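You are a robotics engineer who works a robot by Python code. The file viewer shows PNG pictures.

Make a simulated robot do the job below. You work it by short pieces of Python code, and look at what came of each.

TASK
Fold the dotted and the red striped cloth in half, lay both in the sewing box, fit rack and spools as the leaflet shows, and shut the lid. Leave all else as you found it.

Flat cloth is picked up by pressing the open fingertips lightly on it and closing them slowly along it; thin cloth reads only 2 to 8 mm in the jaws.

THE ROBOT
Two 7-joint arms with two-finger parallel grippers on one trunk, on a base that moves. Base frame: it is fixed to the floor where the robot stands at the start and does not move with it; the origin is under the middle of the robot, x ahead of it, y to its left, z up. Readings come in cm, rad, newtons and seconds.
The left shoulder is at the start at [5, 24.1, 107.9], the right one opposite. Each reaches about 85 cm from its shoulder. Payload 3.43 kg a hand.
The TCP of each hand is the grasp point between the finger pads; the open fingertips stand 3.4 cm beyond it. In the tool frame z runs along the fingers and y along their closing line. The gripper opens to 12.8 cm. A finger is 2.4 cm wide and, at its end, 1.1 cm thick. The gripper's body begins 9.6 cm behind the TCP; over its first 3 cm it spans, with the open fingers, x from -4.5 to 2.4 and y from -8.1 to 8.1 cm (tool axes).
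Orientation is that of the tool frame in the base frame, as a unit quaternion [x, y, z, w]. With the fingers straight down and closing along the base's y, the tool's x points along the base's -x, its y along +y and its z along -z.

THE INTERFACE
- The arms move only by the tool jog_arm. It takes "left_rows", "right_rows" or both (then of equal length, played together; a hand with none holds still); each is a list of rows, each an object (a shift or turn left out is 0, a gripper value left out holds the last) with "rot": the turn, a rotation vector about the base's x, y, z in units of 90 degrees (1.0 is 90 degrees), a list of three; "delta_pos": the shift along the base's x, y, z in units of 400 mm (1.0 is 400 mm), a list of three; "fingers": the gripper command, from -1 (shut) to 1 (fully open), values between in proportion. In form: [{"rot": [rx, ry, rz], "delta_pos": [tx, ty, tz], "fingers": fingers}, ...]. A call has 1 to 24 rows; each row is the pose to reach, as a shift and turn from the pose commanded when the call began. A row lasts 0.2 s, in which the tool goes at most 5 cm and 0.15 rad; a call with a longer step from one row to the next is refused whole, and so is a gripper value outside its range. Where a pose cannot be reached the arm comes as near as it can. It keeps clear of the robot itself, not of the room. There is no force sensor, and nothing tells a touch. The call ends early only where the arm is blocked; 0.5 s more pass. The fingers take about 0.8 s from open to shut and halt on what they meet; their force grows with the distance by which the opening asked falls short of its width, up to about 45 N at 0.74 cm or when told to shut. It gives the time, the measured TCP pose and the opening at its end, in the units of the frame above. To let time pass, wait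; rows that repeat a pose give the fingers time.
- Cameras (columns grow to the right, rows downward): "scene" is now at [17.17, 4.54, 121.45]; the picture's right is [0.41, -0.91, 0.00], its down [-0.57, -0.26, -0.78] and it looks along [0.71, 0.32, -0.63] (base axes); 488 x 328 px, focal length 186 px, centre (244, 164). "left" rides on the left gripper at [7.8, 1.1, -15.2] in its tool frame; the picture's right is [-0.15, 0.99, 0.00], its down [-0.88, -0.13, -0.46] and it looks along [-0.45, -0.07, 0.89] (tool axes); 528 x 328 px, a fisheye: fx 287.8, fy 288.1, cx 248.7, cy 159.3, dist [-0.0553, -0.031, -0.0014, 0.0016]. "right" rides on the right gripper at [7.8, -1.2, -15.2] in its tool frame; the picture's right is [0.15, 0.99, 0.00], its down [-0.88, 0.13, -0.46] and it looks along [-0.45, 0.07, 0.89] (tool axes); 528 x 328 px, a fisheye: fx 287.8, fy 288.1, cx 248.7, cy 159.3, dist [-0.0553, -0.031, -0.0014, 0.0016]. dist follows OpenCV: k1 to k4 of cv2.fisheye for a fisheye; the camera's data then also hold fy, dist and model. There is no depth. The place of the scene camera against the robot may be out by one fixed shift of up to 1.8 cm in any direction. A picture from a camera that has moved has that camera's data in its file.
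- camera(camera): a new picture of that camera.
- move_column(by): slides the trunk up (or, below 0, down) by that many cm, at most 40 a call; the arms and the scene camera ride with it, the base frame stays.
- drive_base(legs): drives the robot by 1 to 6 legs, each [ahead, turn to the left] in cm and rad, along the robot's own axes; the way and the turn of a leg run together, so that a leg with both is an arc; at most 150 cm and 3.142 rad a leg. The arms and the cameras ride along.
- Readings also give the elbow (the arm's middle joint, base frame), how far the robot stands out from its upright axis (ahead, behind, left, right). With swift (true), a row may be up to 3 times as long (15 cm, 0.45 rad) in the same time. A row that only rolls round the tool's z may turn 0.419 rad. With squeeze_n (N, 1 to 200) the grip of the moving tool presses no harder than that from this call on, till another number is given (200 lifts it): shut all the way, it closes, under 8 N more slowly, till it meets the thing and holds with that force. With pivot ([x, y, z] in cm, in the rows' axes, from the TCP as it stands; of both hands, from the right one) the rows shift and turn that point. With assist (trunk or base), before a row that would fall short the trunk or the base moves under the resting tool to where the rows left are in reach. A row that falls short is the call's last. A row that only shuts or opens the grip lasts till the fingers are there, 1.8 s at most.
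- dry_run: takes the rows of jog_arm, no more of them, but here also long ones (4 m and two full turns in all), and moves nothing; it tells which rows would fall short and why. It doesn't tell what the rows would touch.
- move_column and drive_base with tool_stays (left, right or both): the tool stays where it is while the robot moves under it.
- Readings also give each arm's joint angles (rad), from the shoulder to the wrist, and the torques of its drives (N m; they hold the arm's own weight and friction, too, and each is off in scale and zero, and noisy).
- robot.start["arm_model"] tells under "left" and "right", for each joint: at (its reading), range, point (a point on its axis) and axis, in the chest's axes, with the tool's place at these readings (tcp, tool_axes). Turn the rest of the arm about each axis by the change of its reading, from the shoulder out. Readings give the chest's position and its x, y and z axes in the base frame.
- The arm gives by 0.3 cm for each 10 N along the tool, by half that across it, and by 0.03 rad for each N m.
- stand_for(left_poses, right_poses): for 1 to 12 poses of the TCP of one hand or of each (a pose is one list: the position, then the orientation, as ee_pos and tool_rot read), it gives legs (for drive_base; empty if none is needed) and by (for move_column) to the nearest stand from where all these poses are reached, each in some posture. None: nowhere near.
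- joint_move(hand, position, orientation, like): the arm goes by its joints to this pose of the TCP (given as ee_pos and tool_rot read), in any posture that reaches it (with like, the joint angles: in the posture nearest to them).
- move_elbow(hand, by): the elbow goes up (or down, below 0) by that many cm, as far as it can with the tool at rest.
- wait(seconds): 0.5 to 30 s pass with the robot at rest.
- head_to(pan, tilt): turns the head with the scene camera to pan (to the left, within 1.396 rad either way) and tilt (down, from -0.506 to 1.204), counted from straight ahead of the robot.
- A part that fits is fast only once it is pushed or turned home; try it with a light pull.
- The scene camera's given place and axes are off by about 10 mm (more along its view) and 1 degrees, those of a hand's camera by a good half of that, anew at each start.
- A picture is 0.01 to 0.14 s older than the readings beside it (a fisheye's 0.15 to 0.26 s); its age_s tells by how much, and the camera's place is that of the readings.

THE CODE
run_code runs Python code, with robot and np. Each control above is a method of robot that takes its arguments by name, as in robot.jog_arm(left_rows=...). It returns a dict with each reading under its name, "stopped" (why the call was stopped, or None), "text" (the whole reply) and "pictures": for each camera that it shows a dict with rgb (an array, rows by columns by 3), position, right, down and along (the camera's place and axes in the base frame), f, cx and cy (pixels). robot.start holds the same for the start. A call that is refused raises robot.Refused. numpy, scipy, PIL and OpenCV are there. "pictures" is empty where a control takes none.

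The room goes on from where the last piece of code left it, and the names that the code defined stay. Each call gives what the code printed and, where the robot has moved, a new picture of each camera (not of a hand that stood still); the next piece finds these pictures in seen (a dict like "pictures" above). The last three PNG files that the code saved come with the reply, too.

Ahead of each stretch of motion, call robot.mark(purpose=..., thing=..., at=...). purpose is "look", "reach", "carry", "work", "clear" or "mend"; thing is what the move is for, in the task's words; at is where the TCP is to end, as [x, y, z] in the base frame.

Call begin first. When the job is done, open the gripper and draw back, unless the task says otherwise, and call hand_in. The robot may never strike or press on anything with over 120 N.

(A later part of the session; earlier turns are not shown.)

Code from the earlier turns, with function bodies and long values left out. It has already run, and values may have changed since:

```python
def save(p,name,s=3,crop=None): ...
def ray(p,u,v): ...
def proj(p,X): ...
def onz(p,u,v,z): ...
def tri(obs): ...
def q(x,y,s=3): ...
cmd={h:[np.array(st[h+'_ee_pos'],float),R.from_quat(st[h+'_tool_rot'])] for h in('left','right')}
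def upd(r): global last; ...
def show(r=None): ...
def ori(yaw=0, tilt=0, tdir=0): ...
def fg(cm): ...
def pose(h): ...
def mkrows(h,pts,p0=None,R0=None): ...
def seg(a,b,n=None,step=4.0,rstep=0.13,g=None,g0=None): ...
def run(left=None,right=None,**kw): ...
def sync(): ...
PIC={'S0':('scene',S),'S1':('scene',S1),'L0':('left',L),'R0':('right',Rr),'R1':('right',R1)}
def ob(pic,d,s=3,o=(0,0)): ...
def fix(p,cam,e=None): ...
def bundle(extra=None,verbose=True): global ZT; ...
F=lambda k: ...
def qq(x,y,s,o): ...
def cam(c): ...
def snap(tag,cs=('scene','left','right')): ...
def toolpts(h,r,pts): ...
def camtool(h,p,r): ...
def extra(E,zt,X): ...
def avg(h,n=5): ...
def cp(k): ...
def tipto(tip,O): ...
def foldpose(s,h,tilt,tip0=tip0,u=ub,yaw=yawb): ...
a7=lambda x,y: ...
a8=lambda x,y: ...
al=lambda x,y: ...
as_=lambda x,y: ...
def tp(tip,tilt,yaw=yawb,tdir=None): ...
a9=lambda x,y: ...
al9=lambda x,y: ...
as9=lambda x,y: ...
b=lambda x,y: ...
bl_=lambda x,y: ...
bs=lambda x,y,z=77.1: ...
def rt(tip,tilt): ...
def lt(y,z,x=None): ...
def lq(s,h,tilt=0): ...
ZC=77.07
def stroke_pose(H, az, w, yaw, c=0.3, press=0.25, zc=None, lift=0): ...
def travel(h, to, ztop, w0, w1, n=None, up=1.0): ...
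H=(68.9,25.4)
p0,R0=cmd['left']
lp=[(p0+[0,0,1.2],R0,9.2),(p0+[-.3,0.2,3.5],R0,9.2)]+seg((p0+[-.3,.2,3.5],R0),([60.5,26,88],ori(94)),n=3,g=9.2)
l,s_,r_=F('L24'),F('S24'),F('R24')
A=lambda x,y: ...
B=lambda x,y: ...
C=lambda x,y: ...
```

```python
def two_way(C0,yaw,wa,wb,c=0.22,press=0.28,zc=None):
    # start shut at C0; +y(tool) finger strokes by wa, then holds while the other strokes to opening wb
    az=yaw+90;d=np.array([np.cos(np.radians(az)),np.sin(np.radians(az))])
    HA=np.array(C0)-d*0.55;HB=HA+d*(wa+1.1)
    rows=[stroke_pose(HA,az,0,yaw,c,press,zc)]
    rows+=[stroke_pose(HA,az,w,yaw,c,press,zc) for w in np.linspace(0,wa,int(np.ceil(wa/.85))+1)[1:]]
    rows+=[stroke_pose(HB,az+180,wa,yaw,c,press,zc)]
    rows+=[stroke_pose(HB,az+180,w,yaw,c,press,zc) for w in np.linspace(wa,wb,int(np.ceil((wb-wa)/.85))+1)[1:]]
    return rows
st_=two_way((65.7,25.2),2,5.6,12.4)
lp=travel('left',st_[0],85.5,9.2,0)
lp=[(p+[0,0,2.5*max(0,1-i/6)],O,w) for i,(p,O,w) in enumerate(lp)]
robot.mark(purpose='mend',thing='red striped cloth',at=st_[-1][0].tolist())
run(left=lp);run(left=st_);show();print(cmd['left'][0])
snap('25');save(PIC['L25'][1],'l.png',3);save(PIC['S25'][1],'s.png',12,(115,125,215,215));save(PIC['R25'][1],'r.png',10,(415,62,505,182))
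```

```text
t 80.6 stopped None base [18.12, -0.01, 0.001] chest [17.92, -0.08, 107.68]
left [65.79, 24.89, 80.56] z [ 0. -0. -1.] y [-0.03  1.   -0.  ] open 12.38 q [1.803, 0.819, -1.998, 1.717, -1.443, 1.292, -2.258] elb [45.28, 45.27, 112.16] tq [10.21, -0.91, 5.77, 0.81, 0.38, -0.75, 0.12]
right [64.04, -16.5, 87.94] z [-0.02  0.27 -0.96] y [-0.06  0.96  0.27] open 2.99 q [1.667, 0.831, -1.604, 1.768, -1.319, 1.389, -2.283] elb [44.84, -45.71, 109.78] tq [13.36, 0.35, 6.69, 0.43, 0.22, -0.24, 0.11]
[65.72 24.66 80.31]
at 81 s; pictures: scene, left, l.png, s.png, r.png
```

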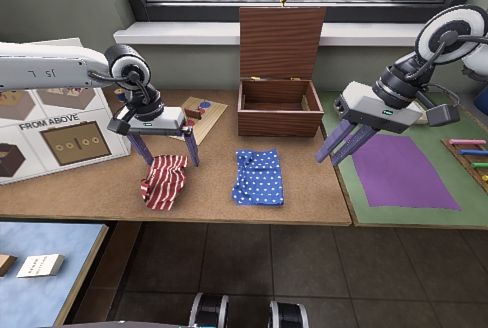

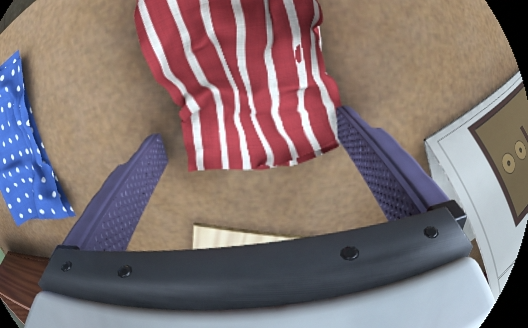

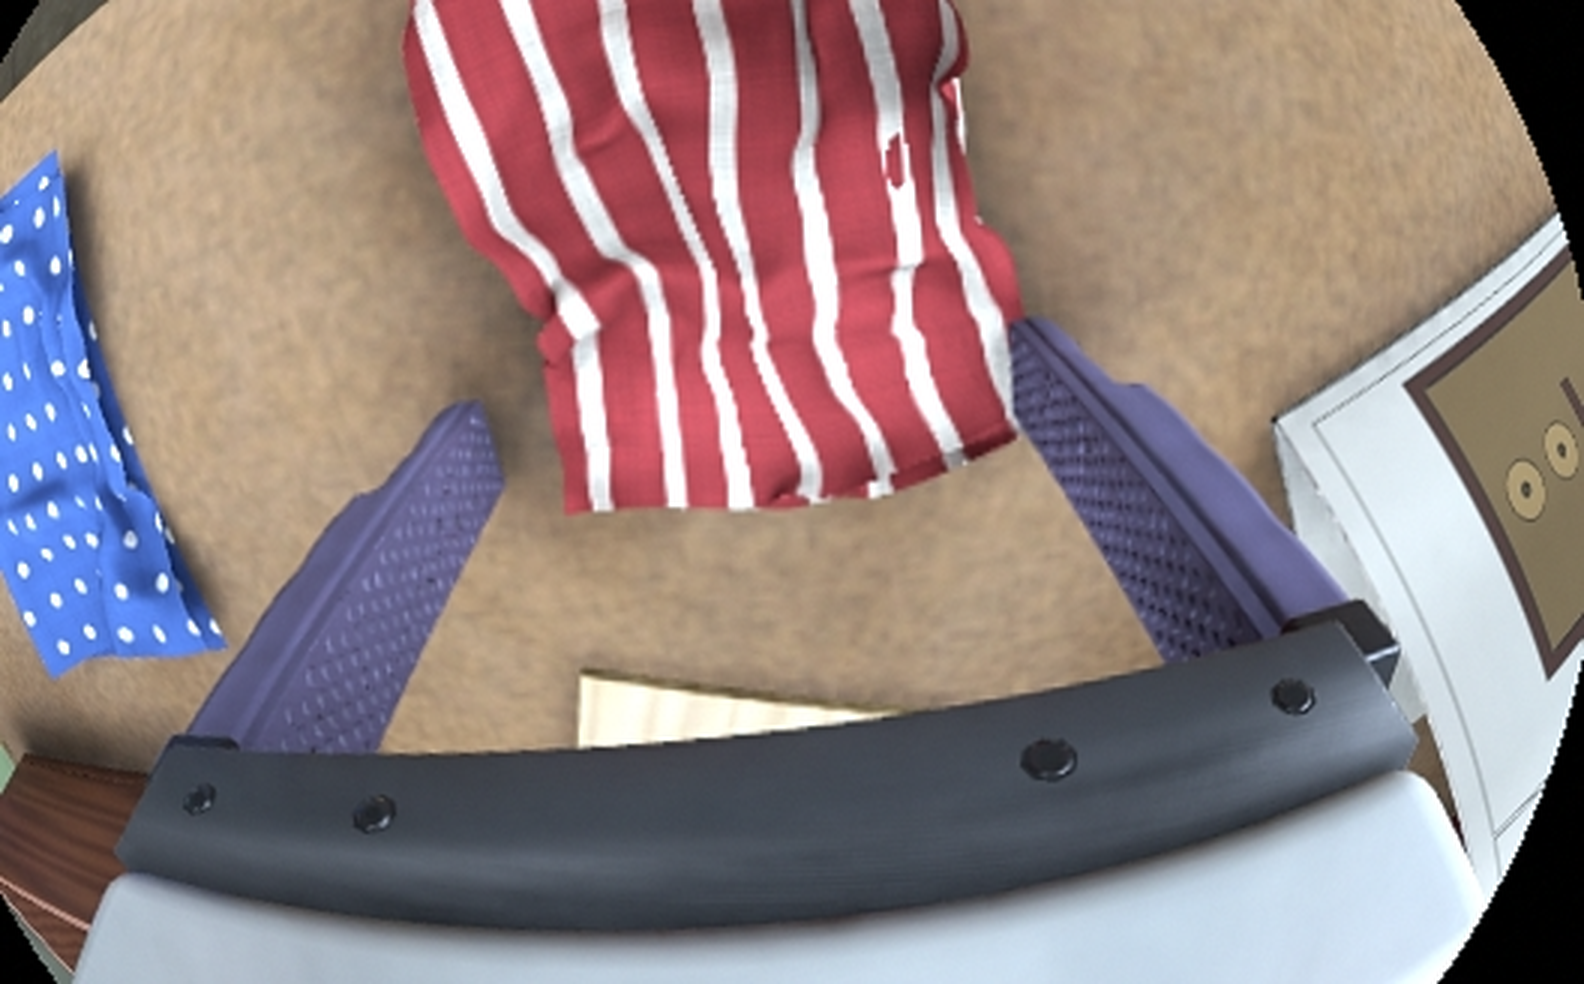

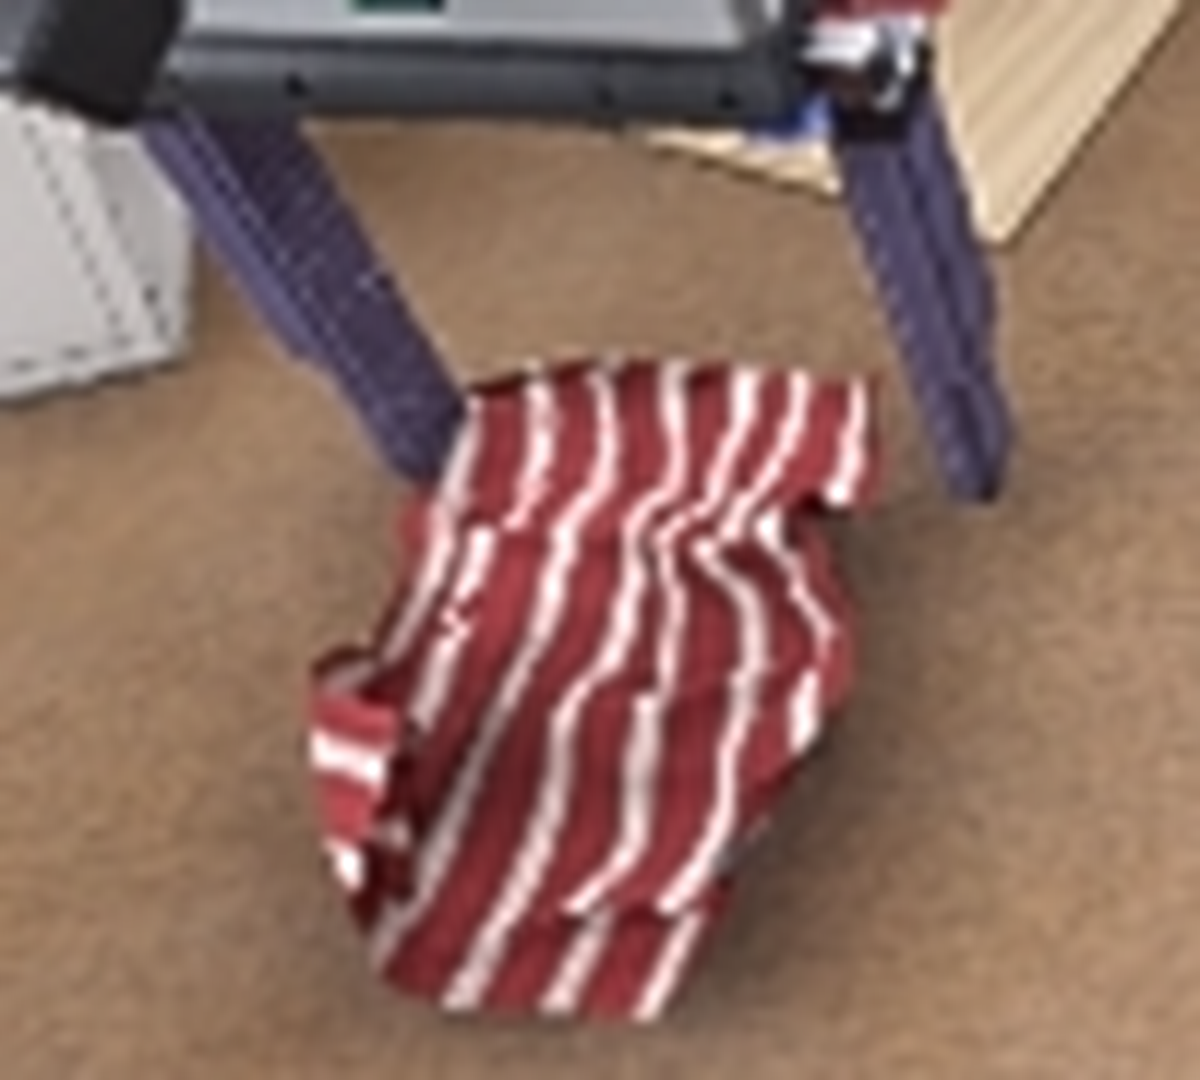

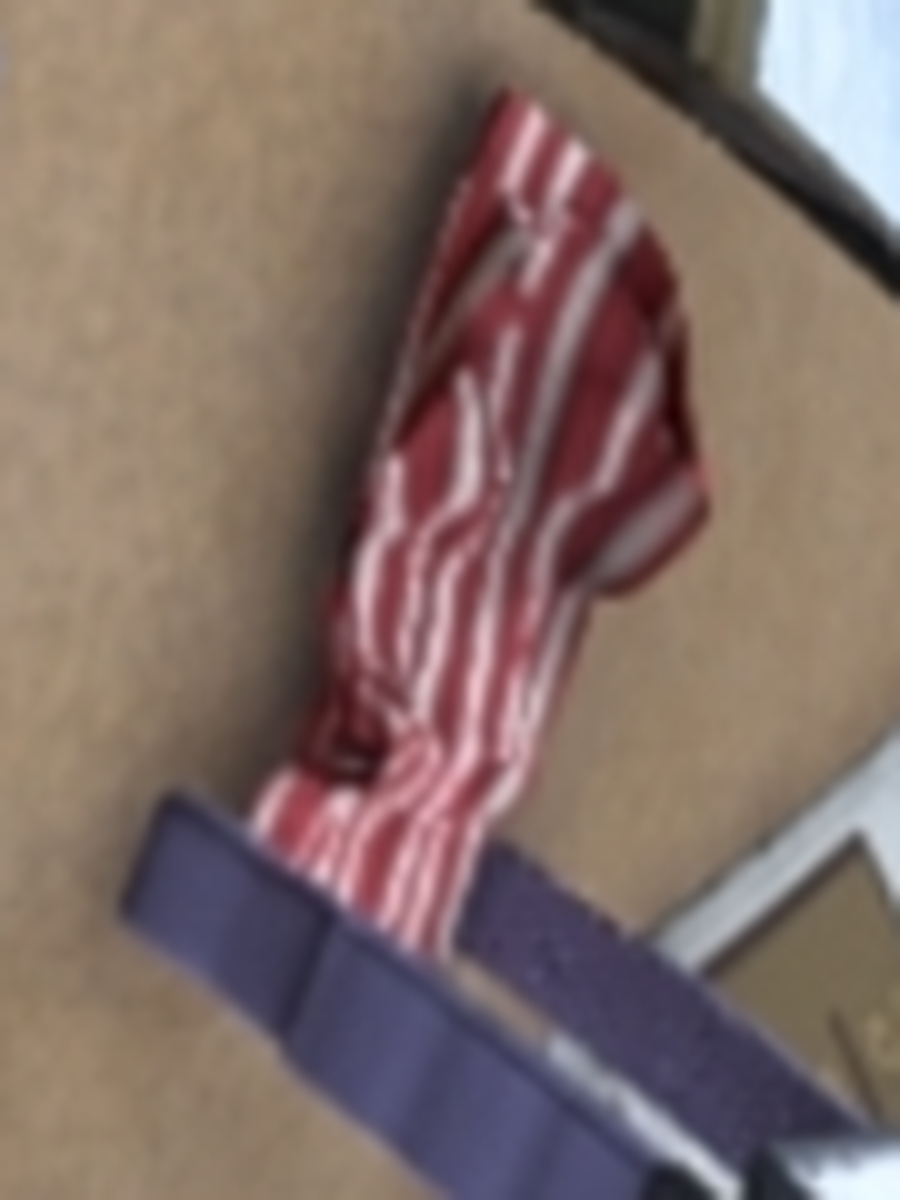

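```python
l,s_,r_=F('L25'),F('S25'),F('R25')
A=lambda x,y:(l,*q(x,y));B=lambda x,y:(s_,*qq(x,y,12,(115,125)))
prev=None
for n,o in dict(c=[A(565,515),B(875,382)],m1=[A(600,512),B(857,380)],m3=[A(675,508),B(797,375)],m5=[A(740,508),B(745,372)],m7=[A(812,497),B(675,365)],m9=[A(882,480),B(600,372)],m11=[A(955,455),B(540,382)],m13=[A(1005,415),B(470,405)]).items():
    X,e=tri(o);print(n,X,e,None if prev is None else np.linalg.norm(X-prev));prev=X
save(PIC['L25'][1],'l.png',7,(125,0,355,185))
```

```text
c [67.12 20.62 78.89] [array([ 0.5, -2.6]), array([ 0.2, -0.6])] None
m1 [67.43 21.29 78.43] [array([ 0.3, -1.7]), array([ 0.2, -0.4])] 0.8717084088166955
m3 [67.73 22.97 78.08] [array([ 0.3, -1.4]), array([ 0.1, -0.3])] 1.7404571390847279
m5 [68.04 24.45 77.74] [array([ 0.5, -2. ]), array([ 0.2, -0.5])] 1.5507390215704948
m7 [67.9  26.14 77.92] [array([ 0.3, -1.3]), array([ 0.2, -0.3])] 1.7058371323785226
m9 [67.51 27.81 78.04] [array([ 0.7, -2.3]), array([ 0.3, -0.5])] 1.7198812725448318
m11 [67.52 29.65 77.32] [array([ 0.4, -0.9]), array([ 0.2, -0.2])] 1.9741002294865586
m13 [66.43 30.84 77.65] [array([ 0.8, -1.4]), array([ 0.3, -0.3])] 1.6461263719978958
at 81 s; pictures: l.png
```

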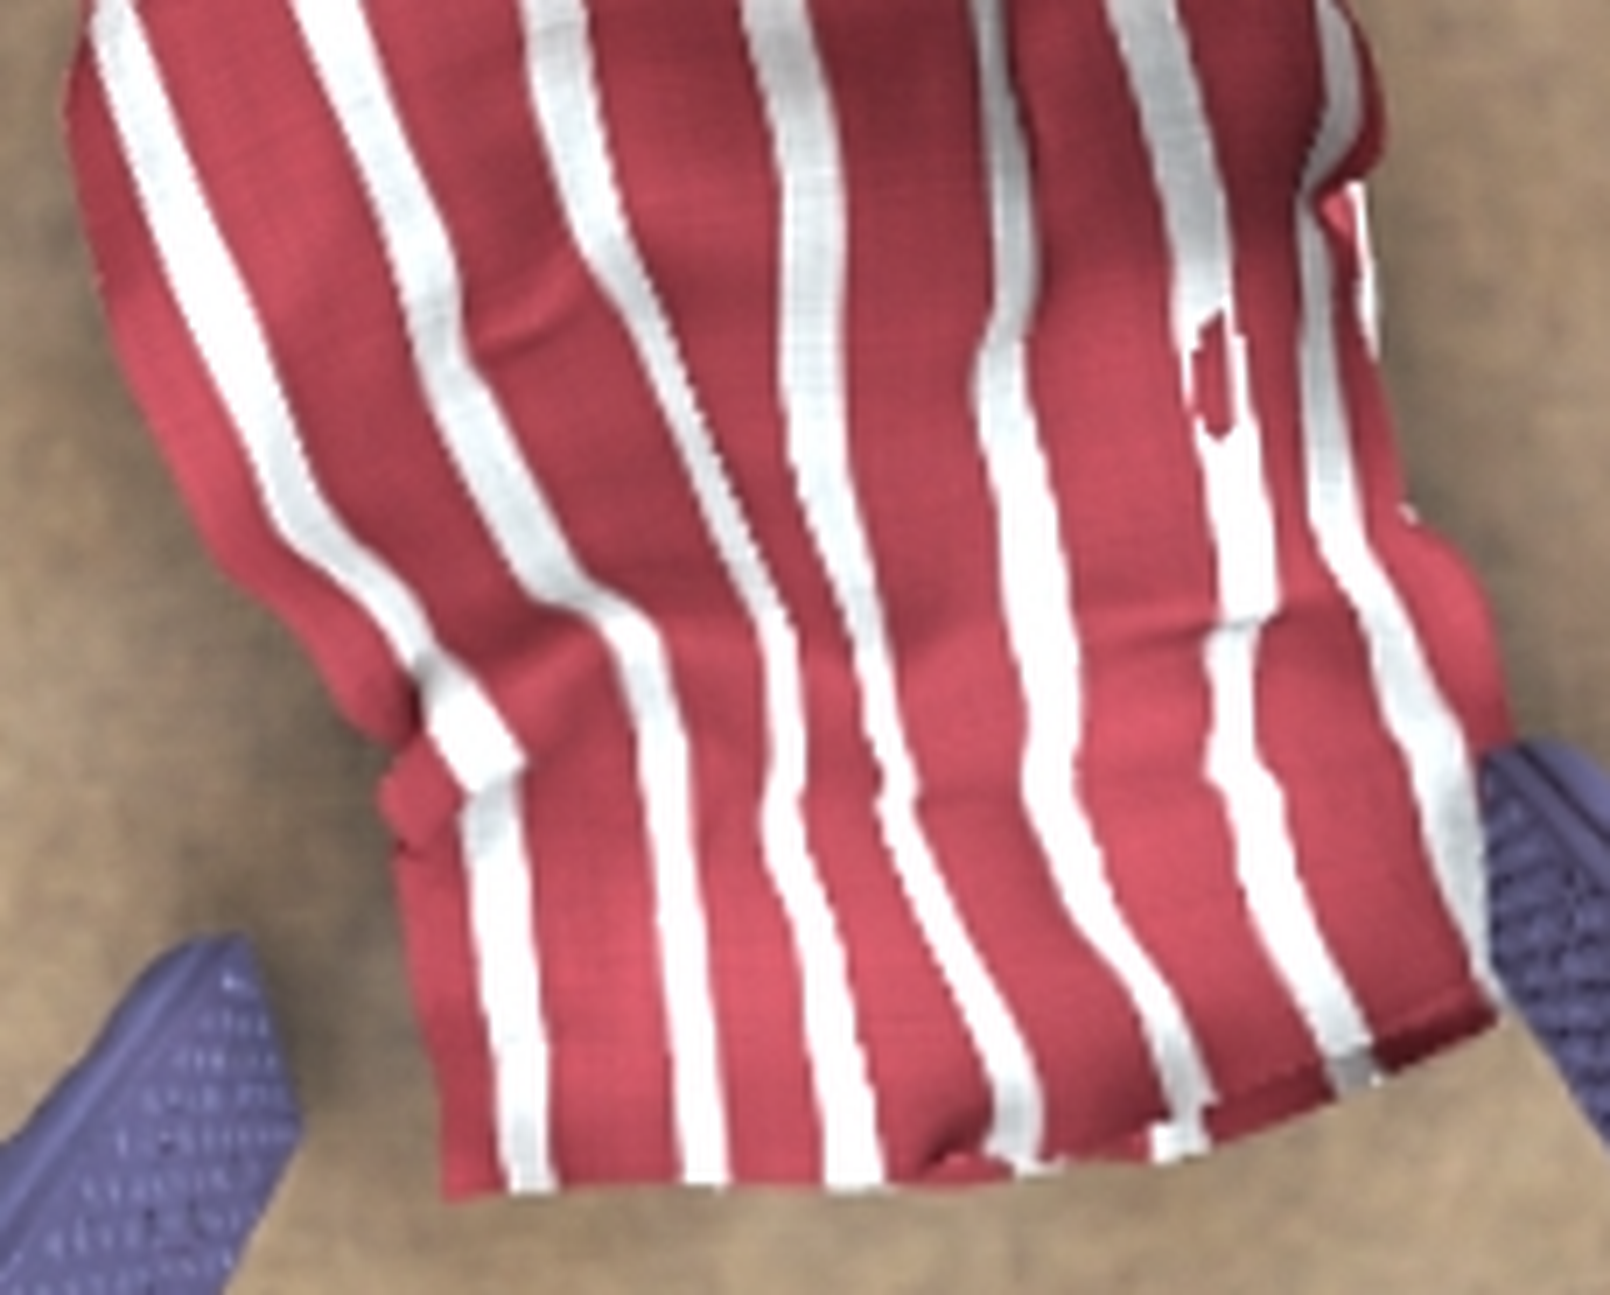

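```python
def spread(C0,yaw,w0,w1,press=0.33,zc=None):
    zc=ZC if zc is None else zc
    O=ori(yaw);p=tipto([C0[0],C0[1],zc-press],O)
    return [(p+[0,0,.7],O,w0),(p,O,w0),(p,O,w0)]+[(p,O,w) for w in np.linspace(w0,w1,int(np.ceil((w1-w0)/.6))+1)[1:]]+[(p,O,w1)]
p0,R0=cmd['left'];sp=spread((65.5,25.9),2,6.7,9.0)
lp=[(p0+[0,0,1.2],R0,12.4),(p0+[0,.2,2.8],R0,11),(sp[0][0]+[0,-.5,2.6],sp[0][1],8.5),(sp[0][0]+[0,0,2.4],sp[0][1],6.7),(sp[0][0]+[0,0,1.2],sp[0][1],6.7)]+sp
pe=sp[-1][0]
lp+=[(pe+[0,0,1.2],ori(2),9),(pe+[-.5,0,3.5],ori(3),9),(pe+[-2.5,0,5.5],ori(5),9),(pe+[-5,0,6.5],ori(7),9)]
robot.mark(purpose='mend',thing='red striped cloth',at=lp[-1][0].tolist())
run(left=lp);show();print(cmd['left'][0])
snap('26');save(PIC['L26'][1],'l.png',6,(140,0,370,200));save(PIC['S26'][1],'s.png',12,(115,125,215,215));save(PIC['R26'][1],'r.png',10,(415,62,505,182))
```

```text
t 85.0 stopped None base [18.12, -0.01, 0.001] chest [17.94, 0.04, 107.78]
left [60.41, 25.95, 86.5] z [ 0.    0.01 -1.  ] y [-0.12  0.99  0.01] open 9.06 q [1.972, 0.965, -1.984, 1.955, -1.393, 1.419, -2.087] elb [41.06, 48.56, 114.64] tq [10.22, -1.53, 6.32, -0.5, 0.03, 0.02, 0.04]
right [64.08, -16.5, 87.83] z [-0.02  0.27 -0.96] y [-0.06  0.96  0.27] open 2.99 q [1.667, 0.831, -1.606, 1.768, -1.319, 1.388, -2.283] elb [44.84, -45.71, 109.78] tq [13.6, 0.65, 6.67, 0.69, 0.16, -0.2, 0.12]
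[60.5  25.9  86.64]
at 85 s; pictures: scene, left, l.png, s.png, r.png
```

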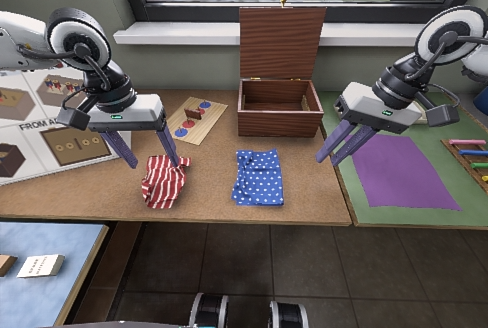

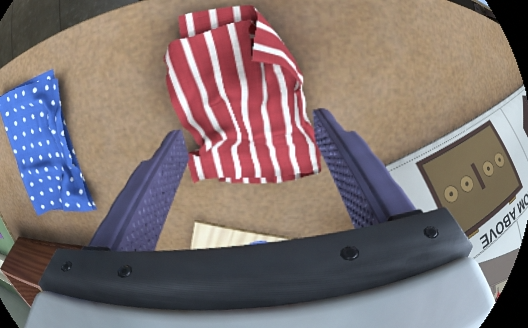

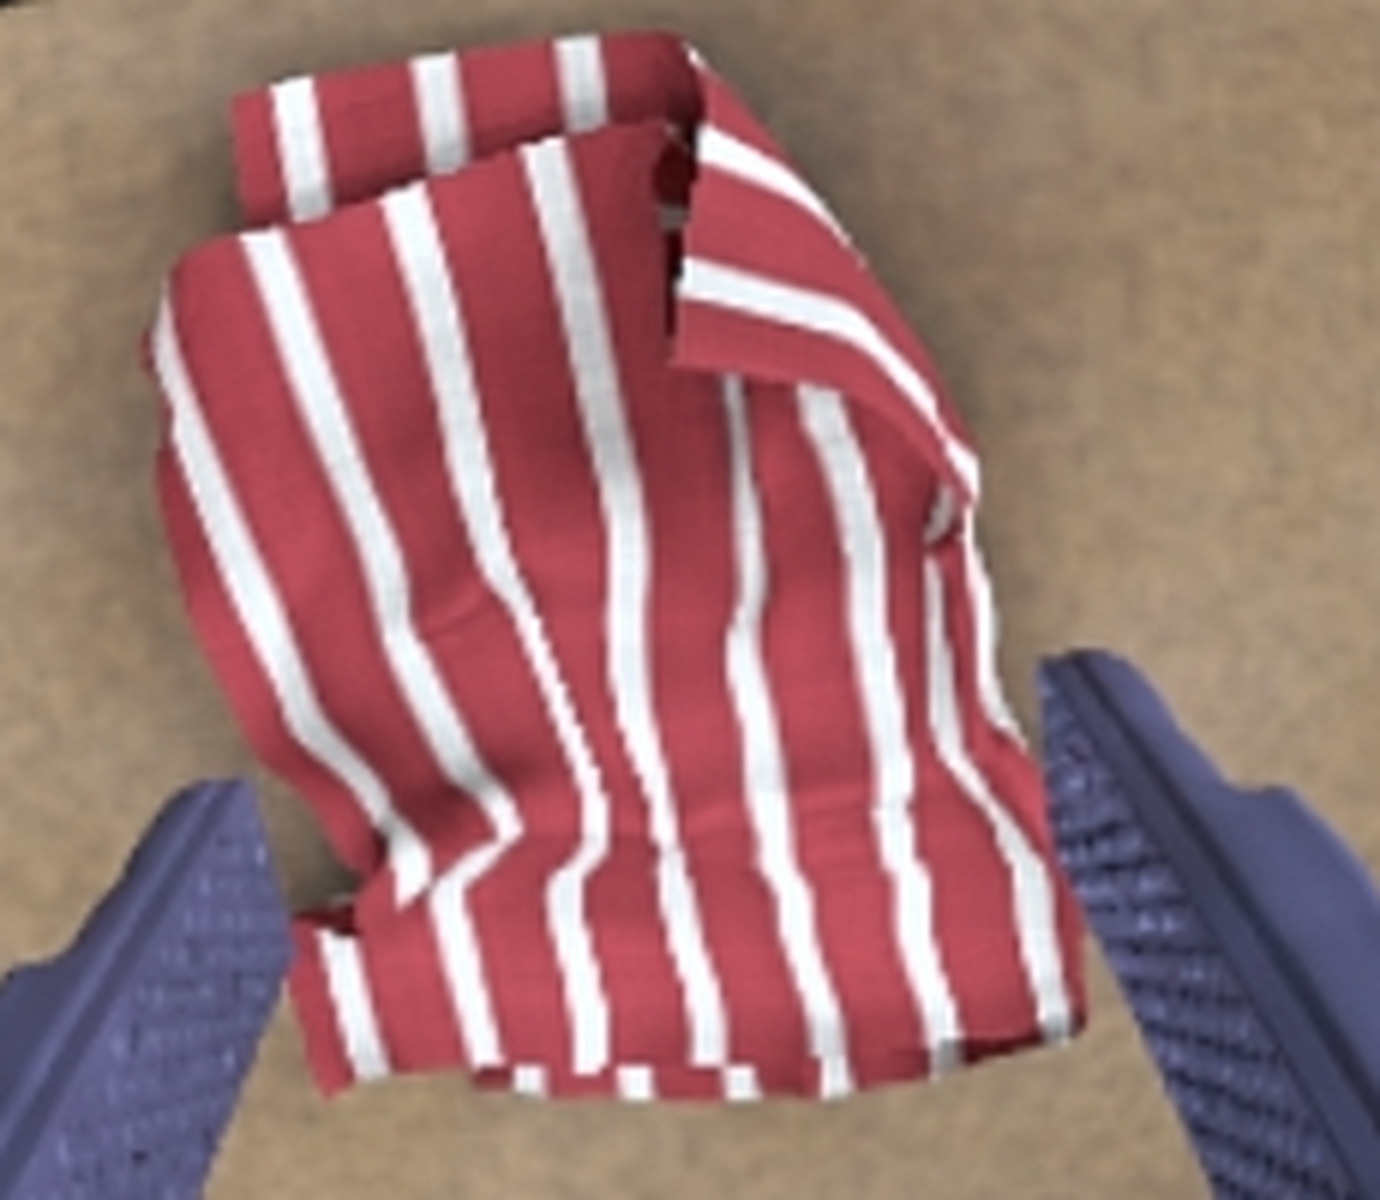

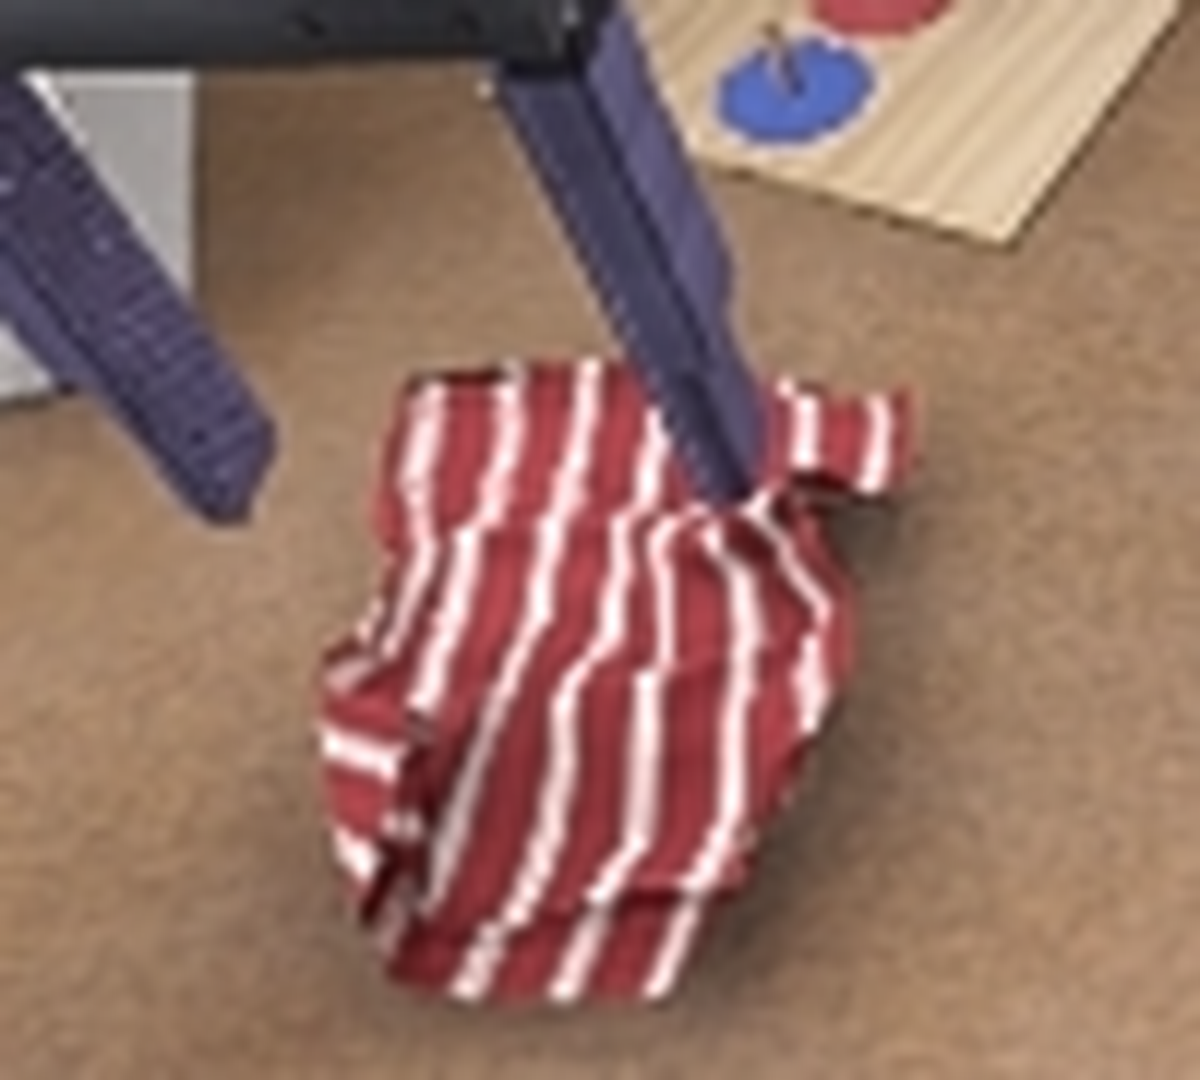

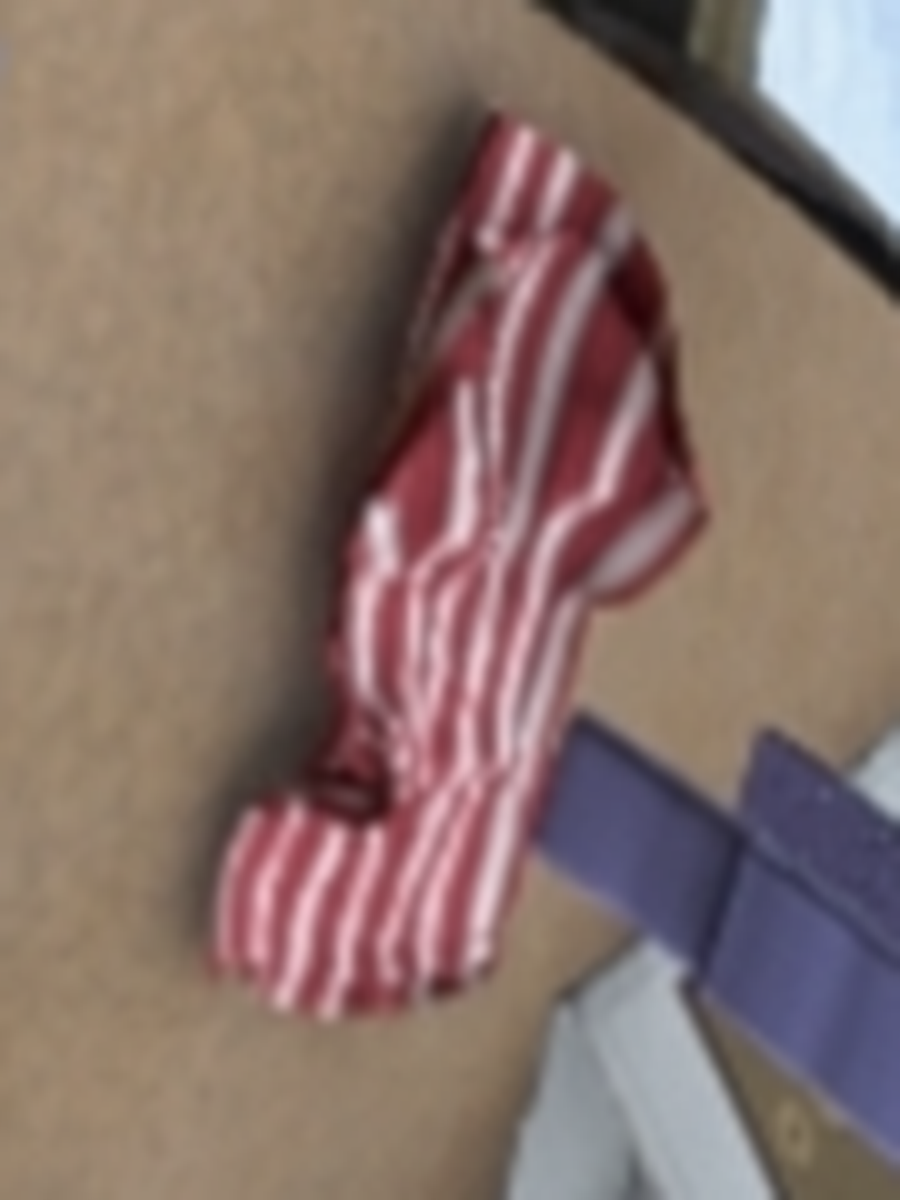

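```python
l,s_,r_=F('L26'),F('S26'),F('R26')
A=lambda x,y:(l,*qq(x,y,6,(140,0)));B=lambda x,y:(s_,*qq(x,y,12,(115,125)));C=lambda x,y:(r_,*qq(x,y,10,(415,62)))
for n,o in dict(wingtip=[A(675,365),B(405,700),C(705,515)],w11=[A(682,280),B(398,765)],w9=[A(700,145),B(375,870)],base=[A(685,38),B(390,975)],ridge=[A(965,500),B(355,650),C(590,600)],botnear=[A(232,97),B(630,1000),C(497,117)],
   m3n=[A(260,232),B(705,880)],m5n=[A(403,190),B(595,895)],m7n=[A(545,140),B(520,915)],topfar=[A(325,1100),B(912,390)],botfar=[A(475,1088),B(778,385)],foldfar=[A(1085,1025),B(410,380)]).items():
    print(n,*tri(o))
```

```text
wingtip [56.   26.45 81.57] [array([1.3, 3.8]), array([ 0.3, -0.7]), array([ 0.1, -2.5])]
w11 [54.78 26.49 80.76] [array([0., 0.]), array([-0.,  0.])]
w9 [53.08 26.79 79.49] [array([ 0.1, -0.1]), array([ 0., -0.])]
base [51.56 26.62 77.8 ] [array([-0.4,  0.5]), array([-0.2,  0.2])]
ridge [58.79 30.42 77.86] [array([0.2, 6.9]), array([0., 1.]), array([ 0.7, -1.7])]
botnear [51.82 20.94 77.92] [array([ 5.5, -1.3]), array([ 2.8, -1.2]), array([ 1.4, -1.3])]
m3n [53.98 20.77 78.2 ] [array([-0.6,  1. ]), array([-0.3,  0.3])]
m5n [53.5  22.84 78.26] [array([0., 0.]), array([-0.,  0.])]
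m7n [53.05 24.63 77.68] [array([-1.1,  1.6]), array([-0.6,  0.5])]
topfar [67.83 20.26 77.63] [array([ 0.1, -0.2]), array([ 0. , -0.1])]
botfar [66.88 22.98 78.77] [array([ 0.2, -1. ]), array([ 0.1, -0.3])]
foldfar [66.93 32.72 77.63] [array([-0.3,  1. ]), array([-0.2,  0.3])]
at 85 s; pictures: none, as the robot has not moved
```

```python
yw=17;az=107
H=(55.4,23.6)
s0=stroke_pose(H,az,0,yw,c=0.15,press=0.35)
p0,R0=cmd['left']
lp=[(np.array([58.6,25.2,86.4]),ori(11),6),(np.array([56.8,24.5,86.2]),ori(15),3),(s0[0]+[0,0,5.6],s0[1],0),(s0[0]+[0,0,4],s0[1],0),(s0[0]+[0,0,2],s0[1],0),(s0[0]+[0,0,.6],s0[1],0),s0,s0]
lp+=[stroke_pose(H,az,w,yw,c=0.15,press=0.35) for w in np.linspace(0,7.2,10)[1:]]
pe,Oe,_=lp[-1]
lp+=[lp[-1],(pe+[0,0,1.2],Oe,7.2),(pe+[.5,0,3.5],Oe,7.6),(pe+[2.5,-.5,5.2],ori(12),8),(pe+[5.5,-1,6],ori(7),8)]
robot.mark(purpose='mend',thing='red striped cloth',at=lp[-1][0].tolist())
run(left=lp);show();print(cmd['left'][0])
snap('27');save(PIC['L27'][1],'l.png',6,(140,0,370,200));save(PIC['S27'][1],'s.png',12,(115,125,215,215));save(PIC['R27'][1],'r.png',10,(415,62,505,182))
```

```text
t 89.8 stopped None base [18.12, -0.01, 0.001] chest [17.96, -0.06, 107.55]
left [59.6, 26.64, 86.21] z [-0. -0. -1.] y [-0.12  0.99 -0.  ] open 7.96 q [1.995, 0.993, -2.011, 1.979, -1.386, 1.412, -2.094] elb [40.1, 49.16, 114.4] tq [9.91, -1.27, 6.15, -0.63, -0.06, -0.21, 0.15]
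right [64.07, -16.49, 87.87] z [-0.02  0.27 -0.96] y [-0.06  0.96  0.27] open 2.99 q [1.67, 0.831, -1.602, 1.768, -1.318, 1.393, -2.281] elb [45.12, -45.78, 109.81] tq [12.78, 0.1, 6.8, 0.22, 0.28, -0.23, 0.06]
[59.7  26.51 86.2 ]
at 90 s; pictures: scene, left, l.png, s.png, r.png
```

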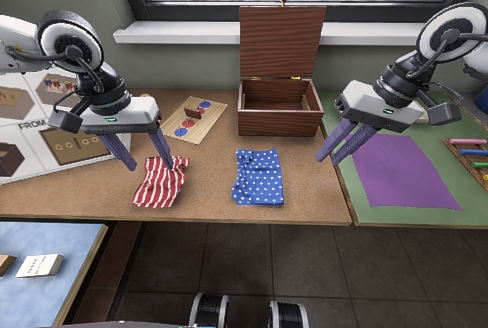

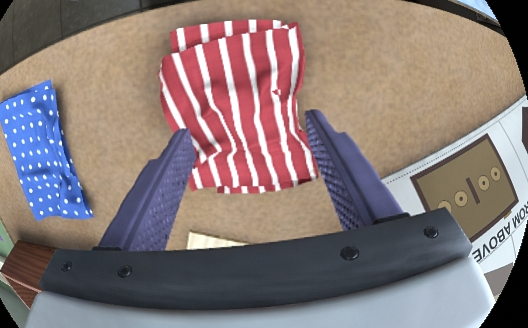

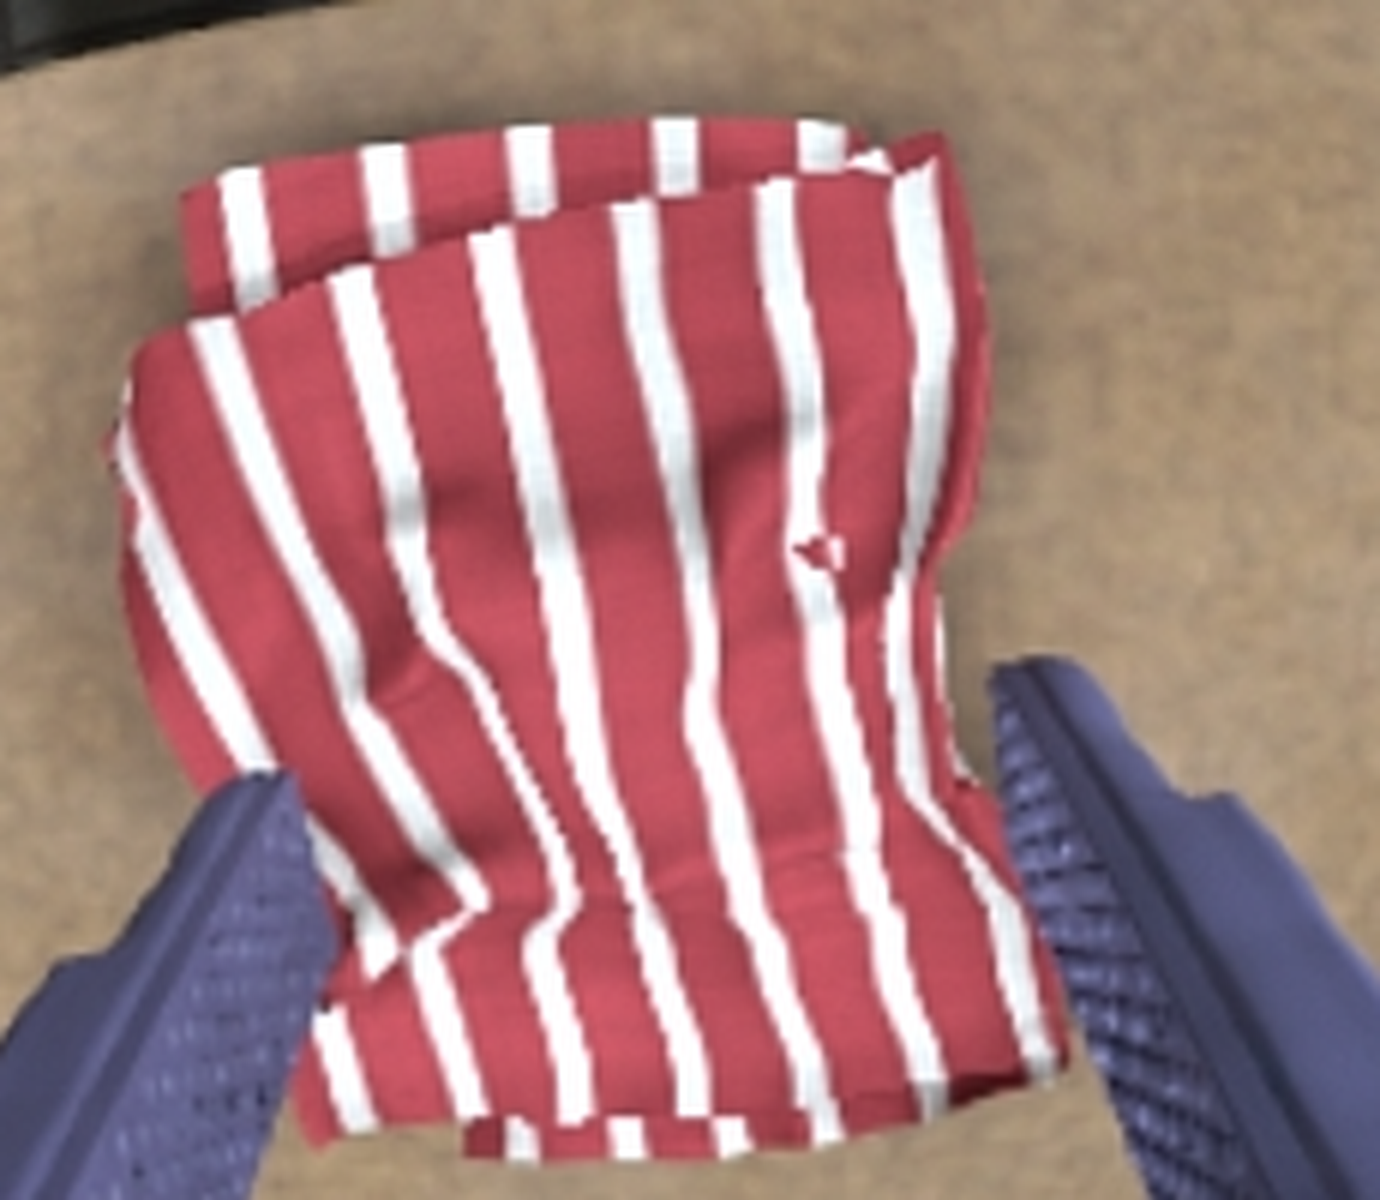

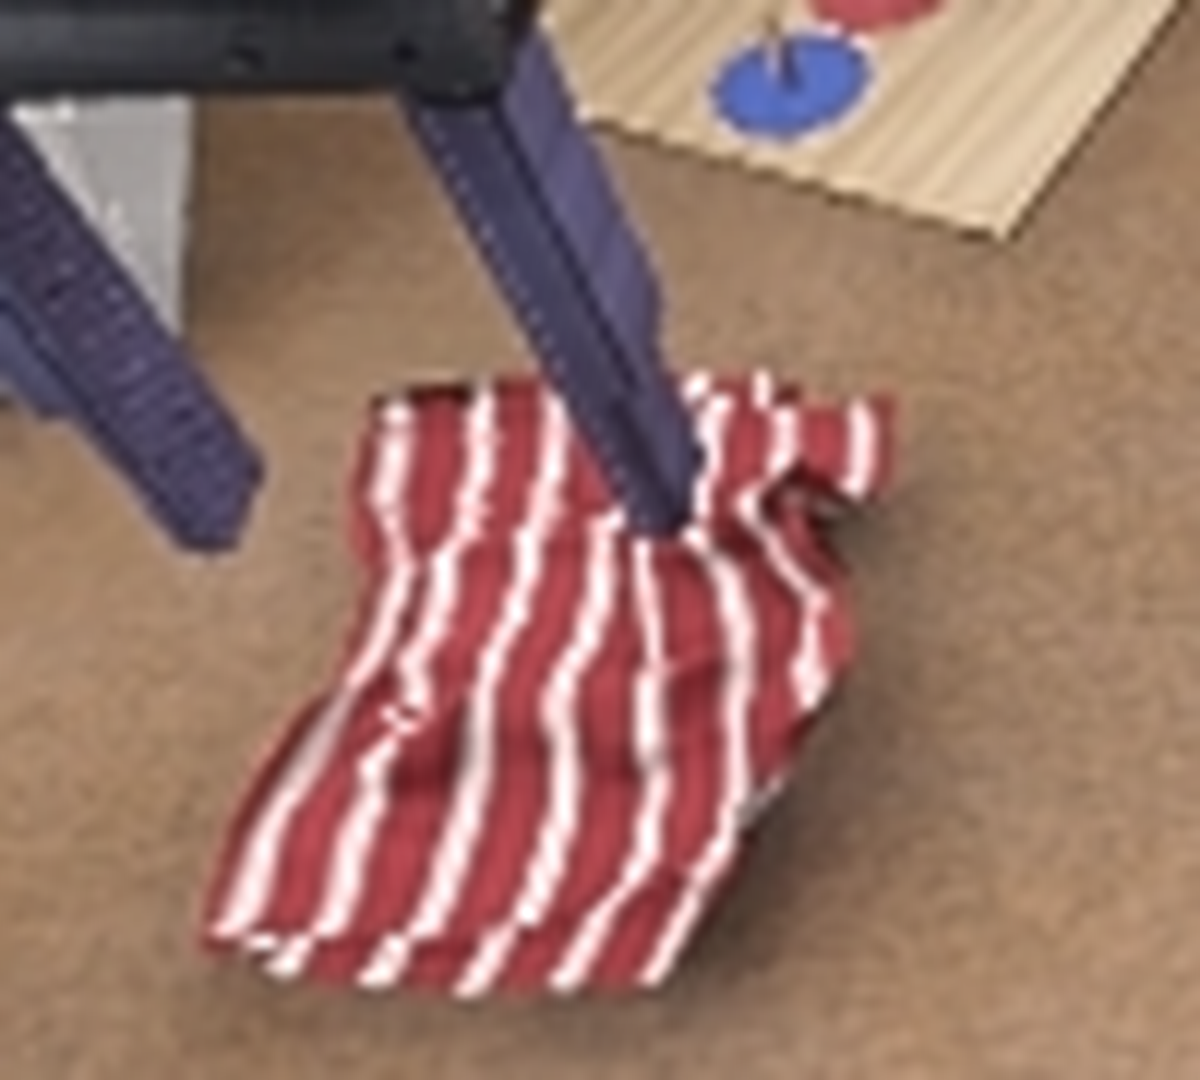

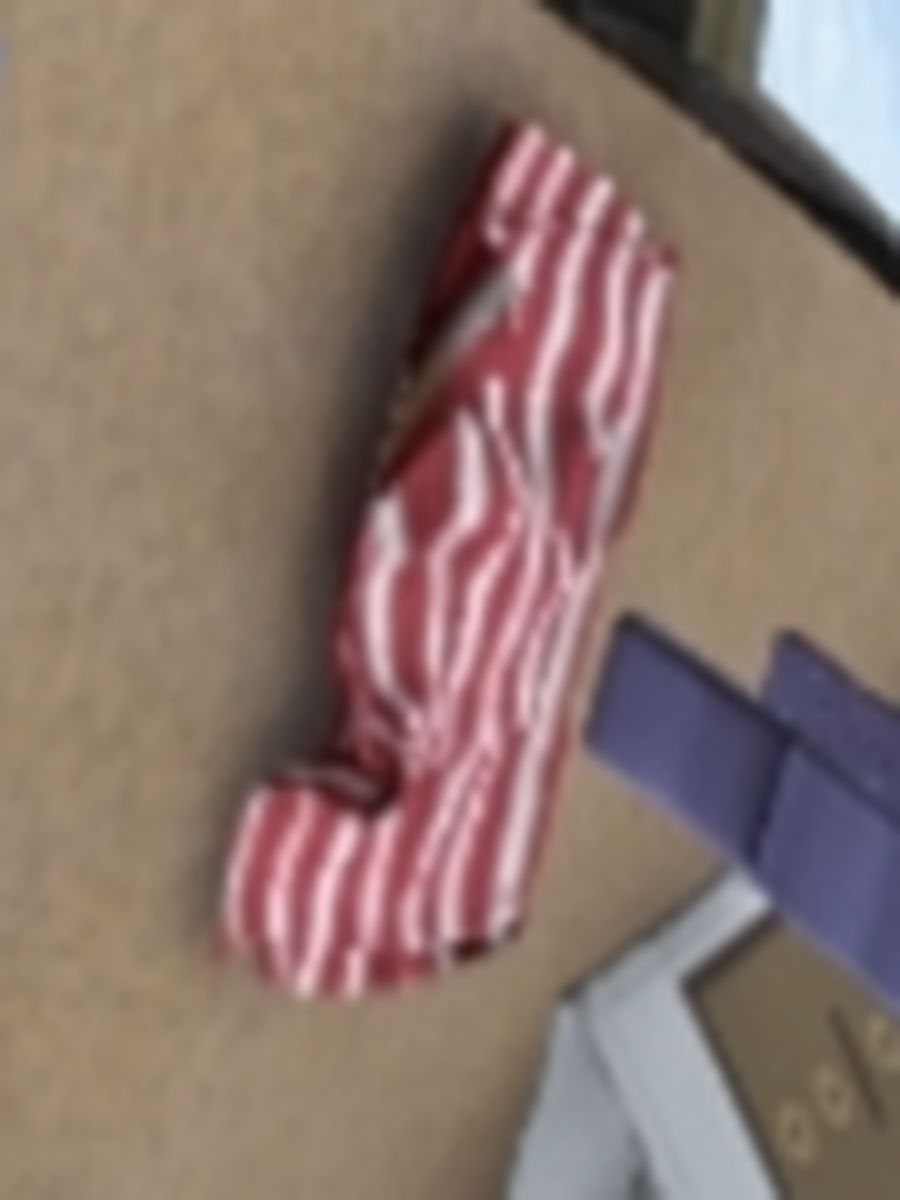

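```python
l,s_,r_=F('L27'),F('S27'),F('R27')
A=lambda x,y:(l,*qq(x,y,6,(140,0)));B=lambda x,y:(s_,*qq(x,y,12,(115,125)));C=lambda x,y:(r_,*qq(x,y,10,(415,62)))
for n,o in dict(botnear=[A(180,192),B(632,990)],m3n=[A(210,320),B(705,875)],m5n=[A(350,268),B(615,895)],m7n=[A(490,228),B(525,920)],m11n=[A(775,178),B(330,935)],foldn=[A(943,130),B(200,945)],
  m3f=[A(472,1118),B(785,408)],m5f=[A(575,1122),B(715,400)],m11f=[A(930,1082),B(485,400)],topfar=[A(315,1152),B(895,395)],botfar=[A(465,1160),B(800,385)],foldfar=[A(1068,1065),B(372,400)]).items():
    print(n,*tri(o))
```

```text
botnear [51.78 20.77 78.74] [array([ 3.4, -6.7]), array([ 1.8, -2.1])]
m3n [54.13 20.64 78.17] [array([ 0.4, -0.8]), array([ 0.2, -0.2])]
m5n [53.65 22.55 77.79] [array([ 0.1, -0.2]), array([ 0.1, -0.1])]
m7n [53.21 24.45 77.27] [array([ 0.4, -0.6]), array([ 0.2, -0.2])]
m11n [52.59 28.4  77.14] [array([ 0.6, -0.9]), array([ 0.3, -0.2])]
foldn [51.89 30.64 77.64] [array([ 0.4, -0.5]), array([ 0.2, -0.1])]
m3f [67.24 23.29 77.25] [array([ 0.3, -1.5]), array([ 0.1, -0.5])]
m5f [67.24 25.   77.4 ] [array([ 0.3, -1.6]), array([ 0.2, -0.5])]
m11f [66.89 30.83 77.1 ] [array([ 0.2, -0.9]), array([ 0.1, -0.3])]
topfar [67.72 20.61 77.49] [array([ 0.3, -1.6]), array([ 0.1, -0.5])]
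botfar [67.99 23.12 77.32] [array([ 0.3, -1.8]), array([ 0.2, -0.6])]
foldfar [66.05 32.94 77.98] [array([ 0.4, -1.6]), array([ 0.2, -0.5])]
at 90 s; pictures: none, as the robot has not moved
```

```python
def spread2(Pn,az,w0,w1,yaw,press=0.33,zc=None,keep=1.0):
    # finger at Pn stays (keep=1), the other moves along az
    zc=ZC if zc is None else zc
    O=ori(yaw);d=np.array([np.cos(np.radians(az)),np.sin(np.radians(az)),0])
    P=lambda w: tipto(np.array([Pn[0],Pn[1],zc-press])+d*(w0/2+.55+keep*(w-w0)/2),O)
    ws=np.linspace(w0,w1,int(np.ceil((w1-w0)/.6))+1)[1:]
    return [(P(w0)+[0,0,.7],O,w0),(P(w0),O,w0),(P(w0),O,w0)]+[(P(w),O,w) for w in ws]+[(P(w1),O,w1)]
a=spread2((55.4,22.0),10.5,9.4,12.7,100.5)
b_=spread2((54.2,28.4),9.7,10.1,12.8,99.7)
p0,R0=cmd['left']
lp=seg(cmd['left'],(a[0][0]+[0,0,2.5],a[0][1]),g=9.4,g0=8,rstep=.14)+[(a[0][0]+[0,0,1],a[0][1],9.4)]+a
pe,Oe,_=a[-1]
lp2=[(pe+[0,0,1.2],Oe,12.7),(pe+[-.3,1,3],Oe,12.7),((pe+b_[0][0])/2+[0,0,3.2],Oe,11),(b_[0][0]+[0,-.6,2.4],b_[0][1],10.1),(b_[0][0]+[0,0,1.1],b_[0][1],10.1)]+b_
pe,Oe,_=b_[-1]
lp2+=[(pe+[0,0,1.2],Oe,12.8),(pe+[0,0,4],Oe,12.8),(pe+[0,0,7.5],Oe,12.8)]
robot.mark(purpose='mend',thing='red striped cloth',at=lp2[-1][0].tolist())
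run(left=lp);snap('28a',('left','scene'));run(left=lp2);show();print(cmd['left'][0])
snap('28');save(PIC['L28'][1],'l.png',6,(120,0,380,200));save(PIC['S28'][1],'s.png',12,(115,125,215,215));save(PIC['R28'][1],'r.png',10,(415,62,505,182))
```

```text
t 98.2 stopped None base [18.12, -0.01, 0.001] chest [17.92, 0.03, 107.62]
left [60.81, 29.58, 87.67] z [ 0. -0. -1.] y [-0.99 -0.17  0.  ] open 12.8 q [2.075, 1.031, -2.077, 1.911, -1.353, 1.428, -0.599] elb [38.82, 49.77, 115.14] tq [10.35, -3.17, 6.39, -0.9, 0.02, -0.01, 0.01]
right [64.03, -16.48, 88.01] z [-0.02  0.27 -0.96] y [-0.06  0.96  0.27] open 2.99 q [1.669, 0.831, -1.604, 1.768, -1.318, 1.391, -2.283] elb [45.12, -46.05, 109.67] tq [13.53, 0.56, 6.71, 0.52, 0.23, -0.24, 0.13]
[61.05 29.57 87.64]
at 98 s; pictures: scene, left, l.png, s.png, r.png
```

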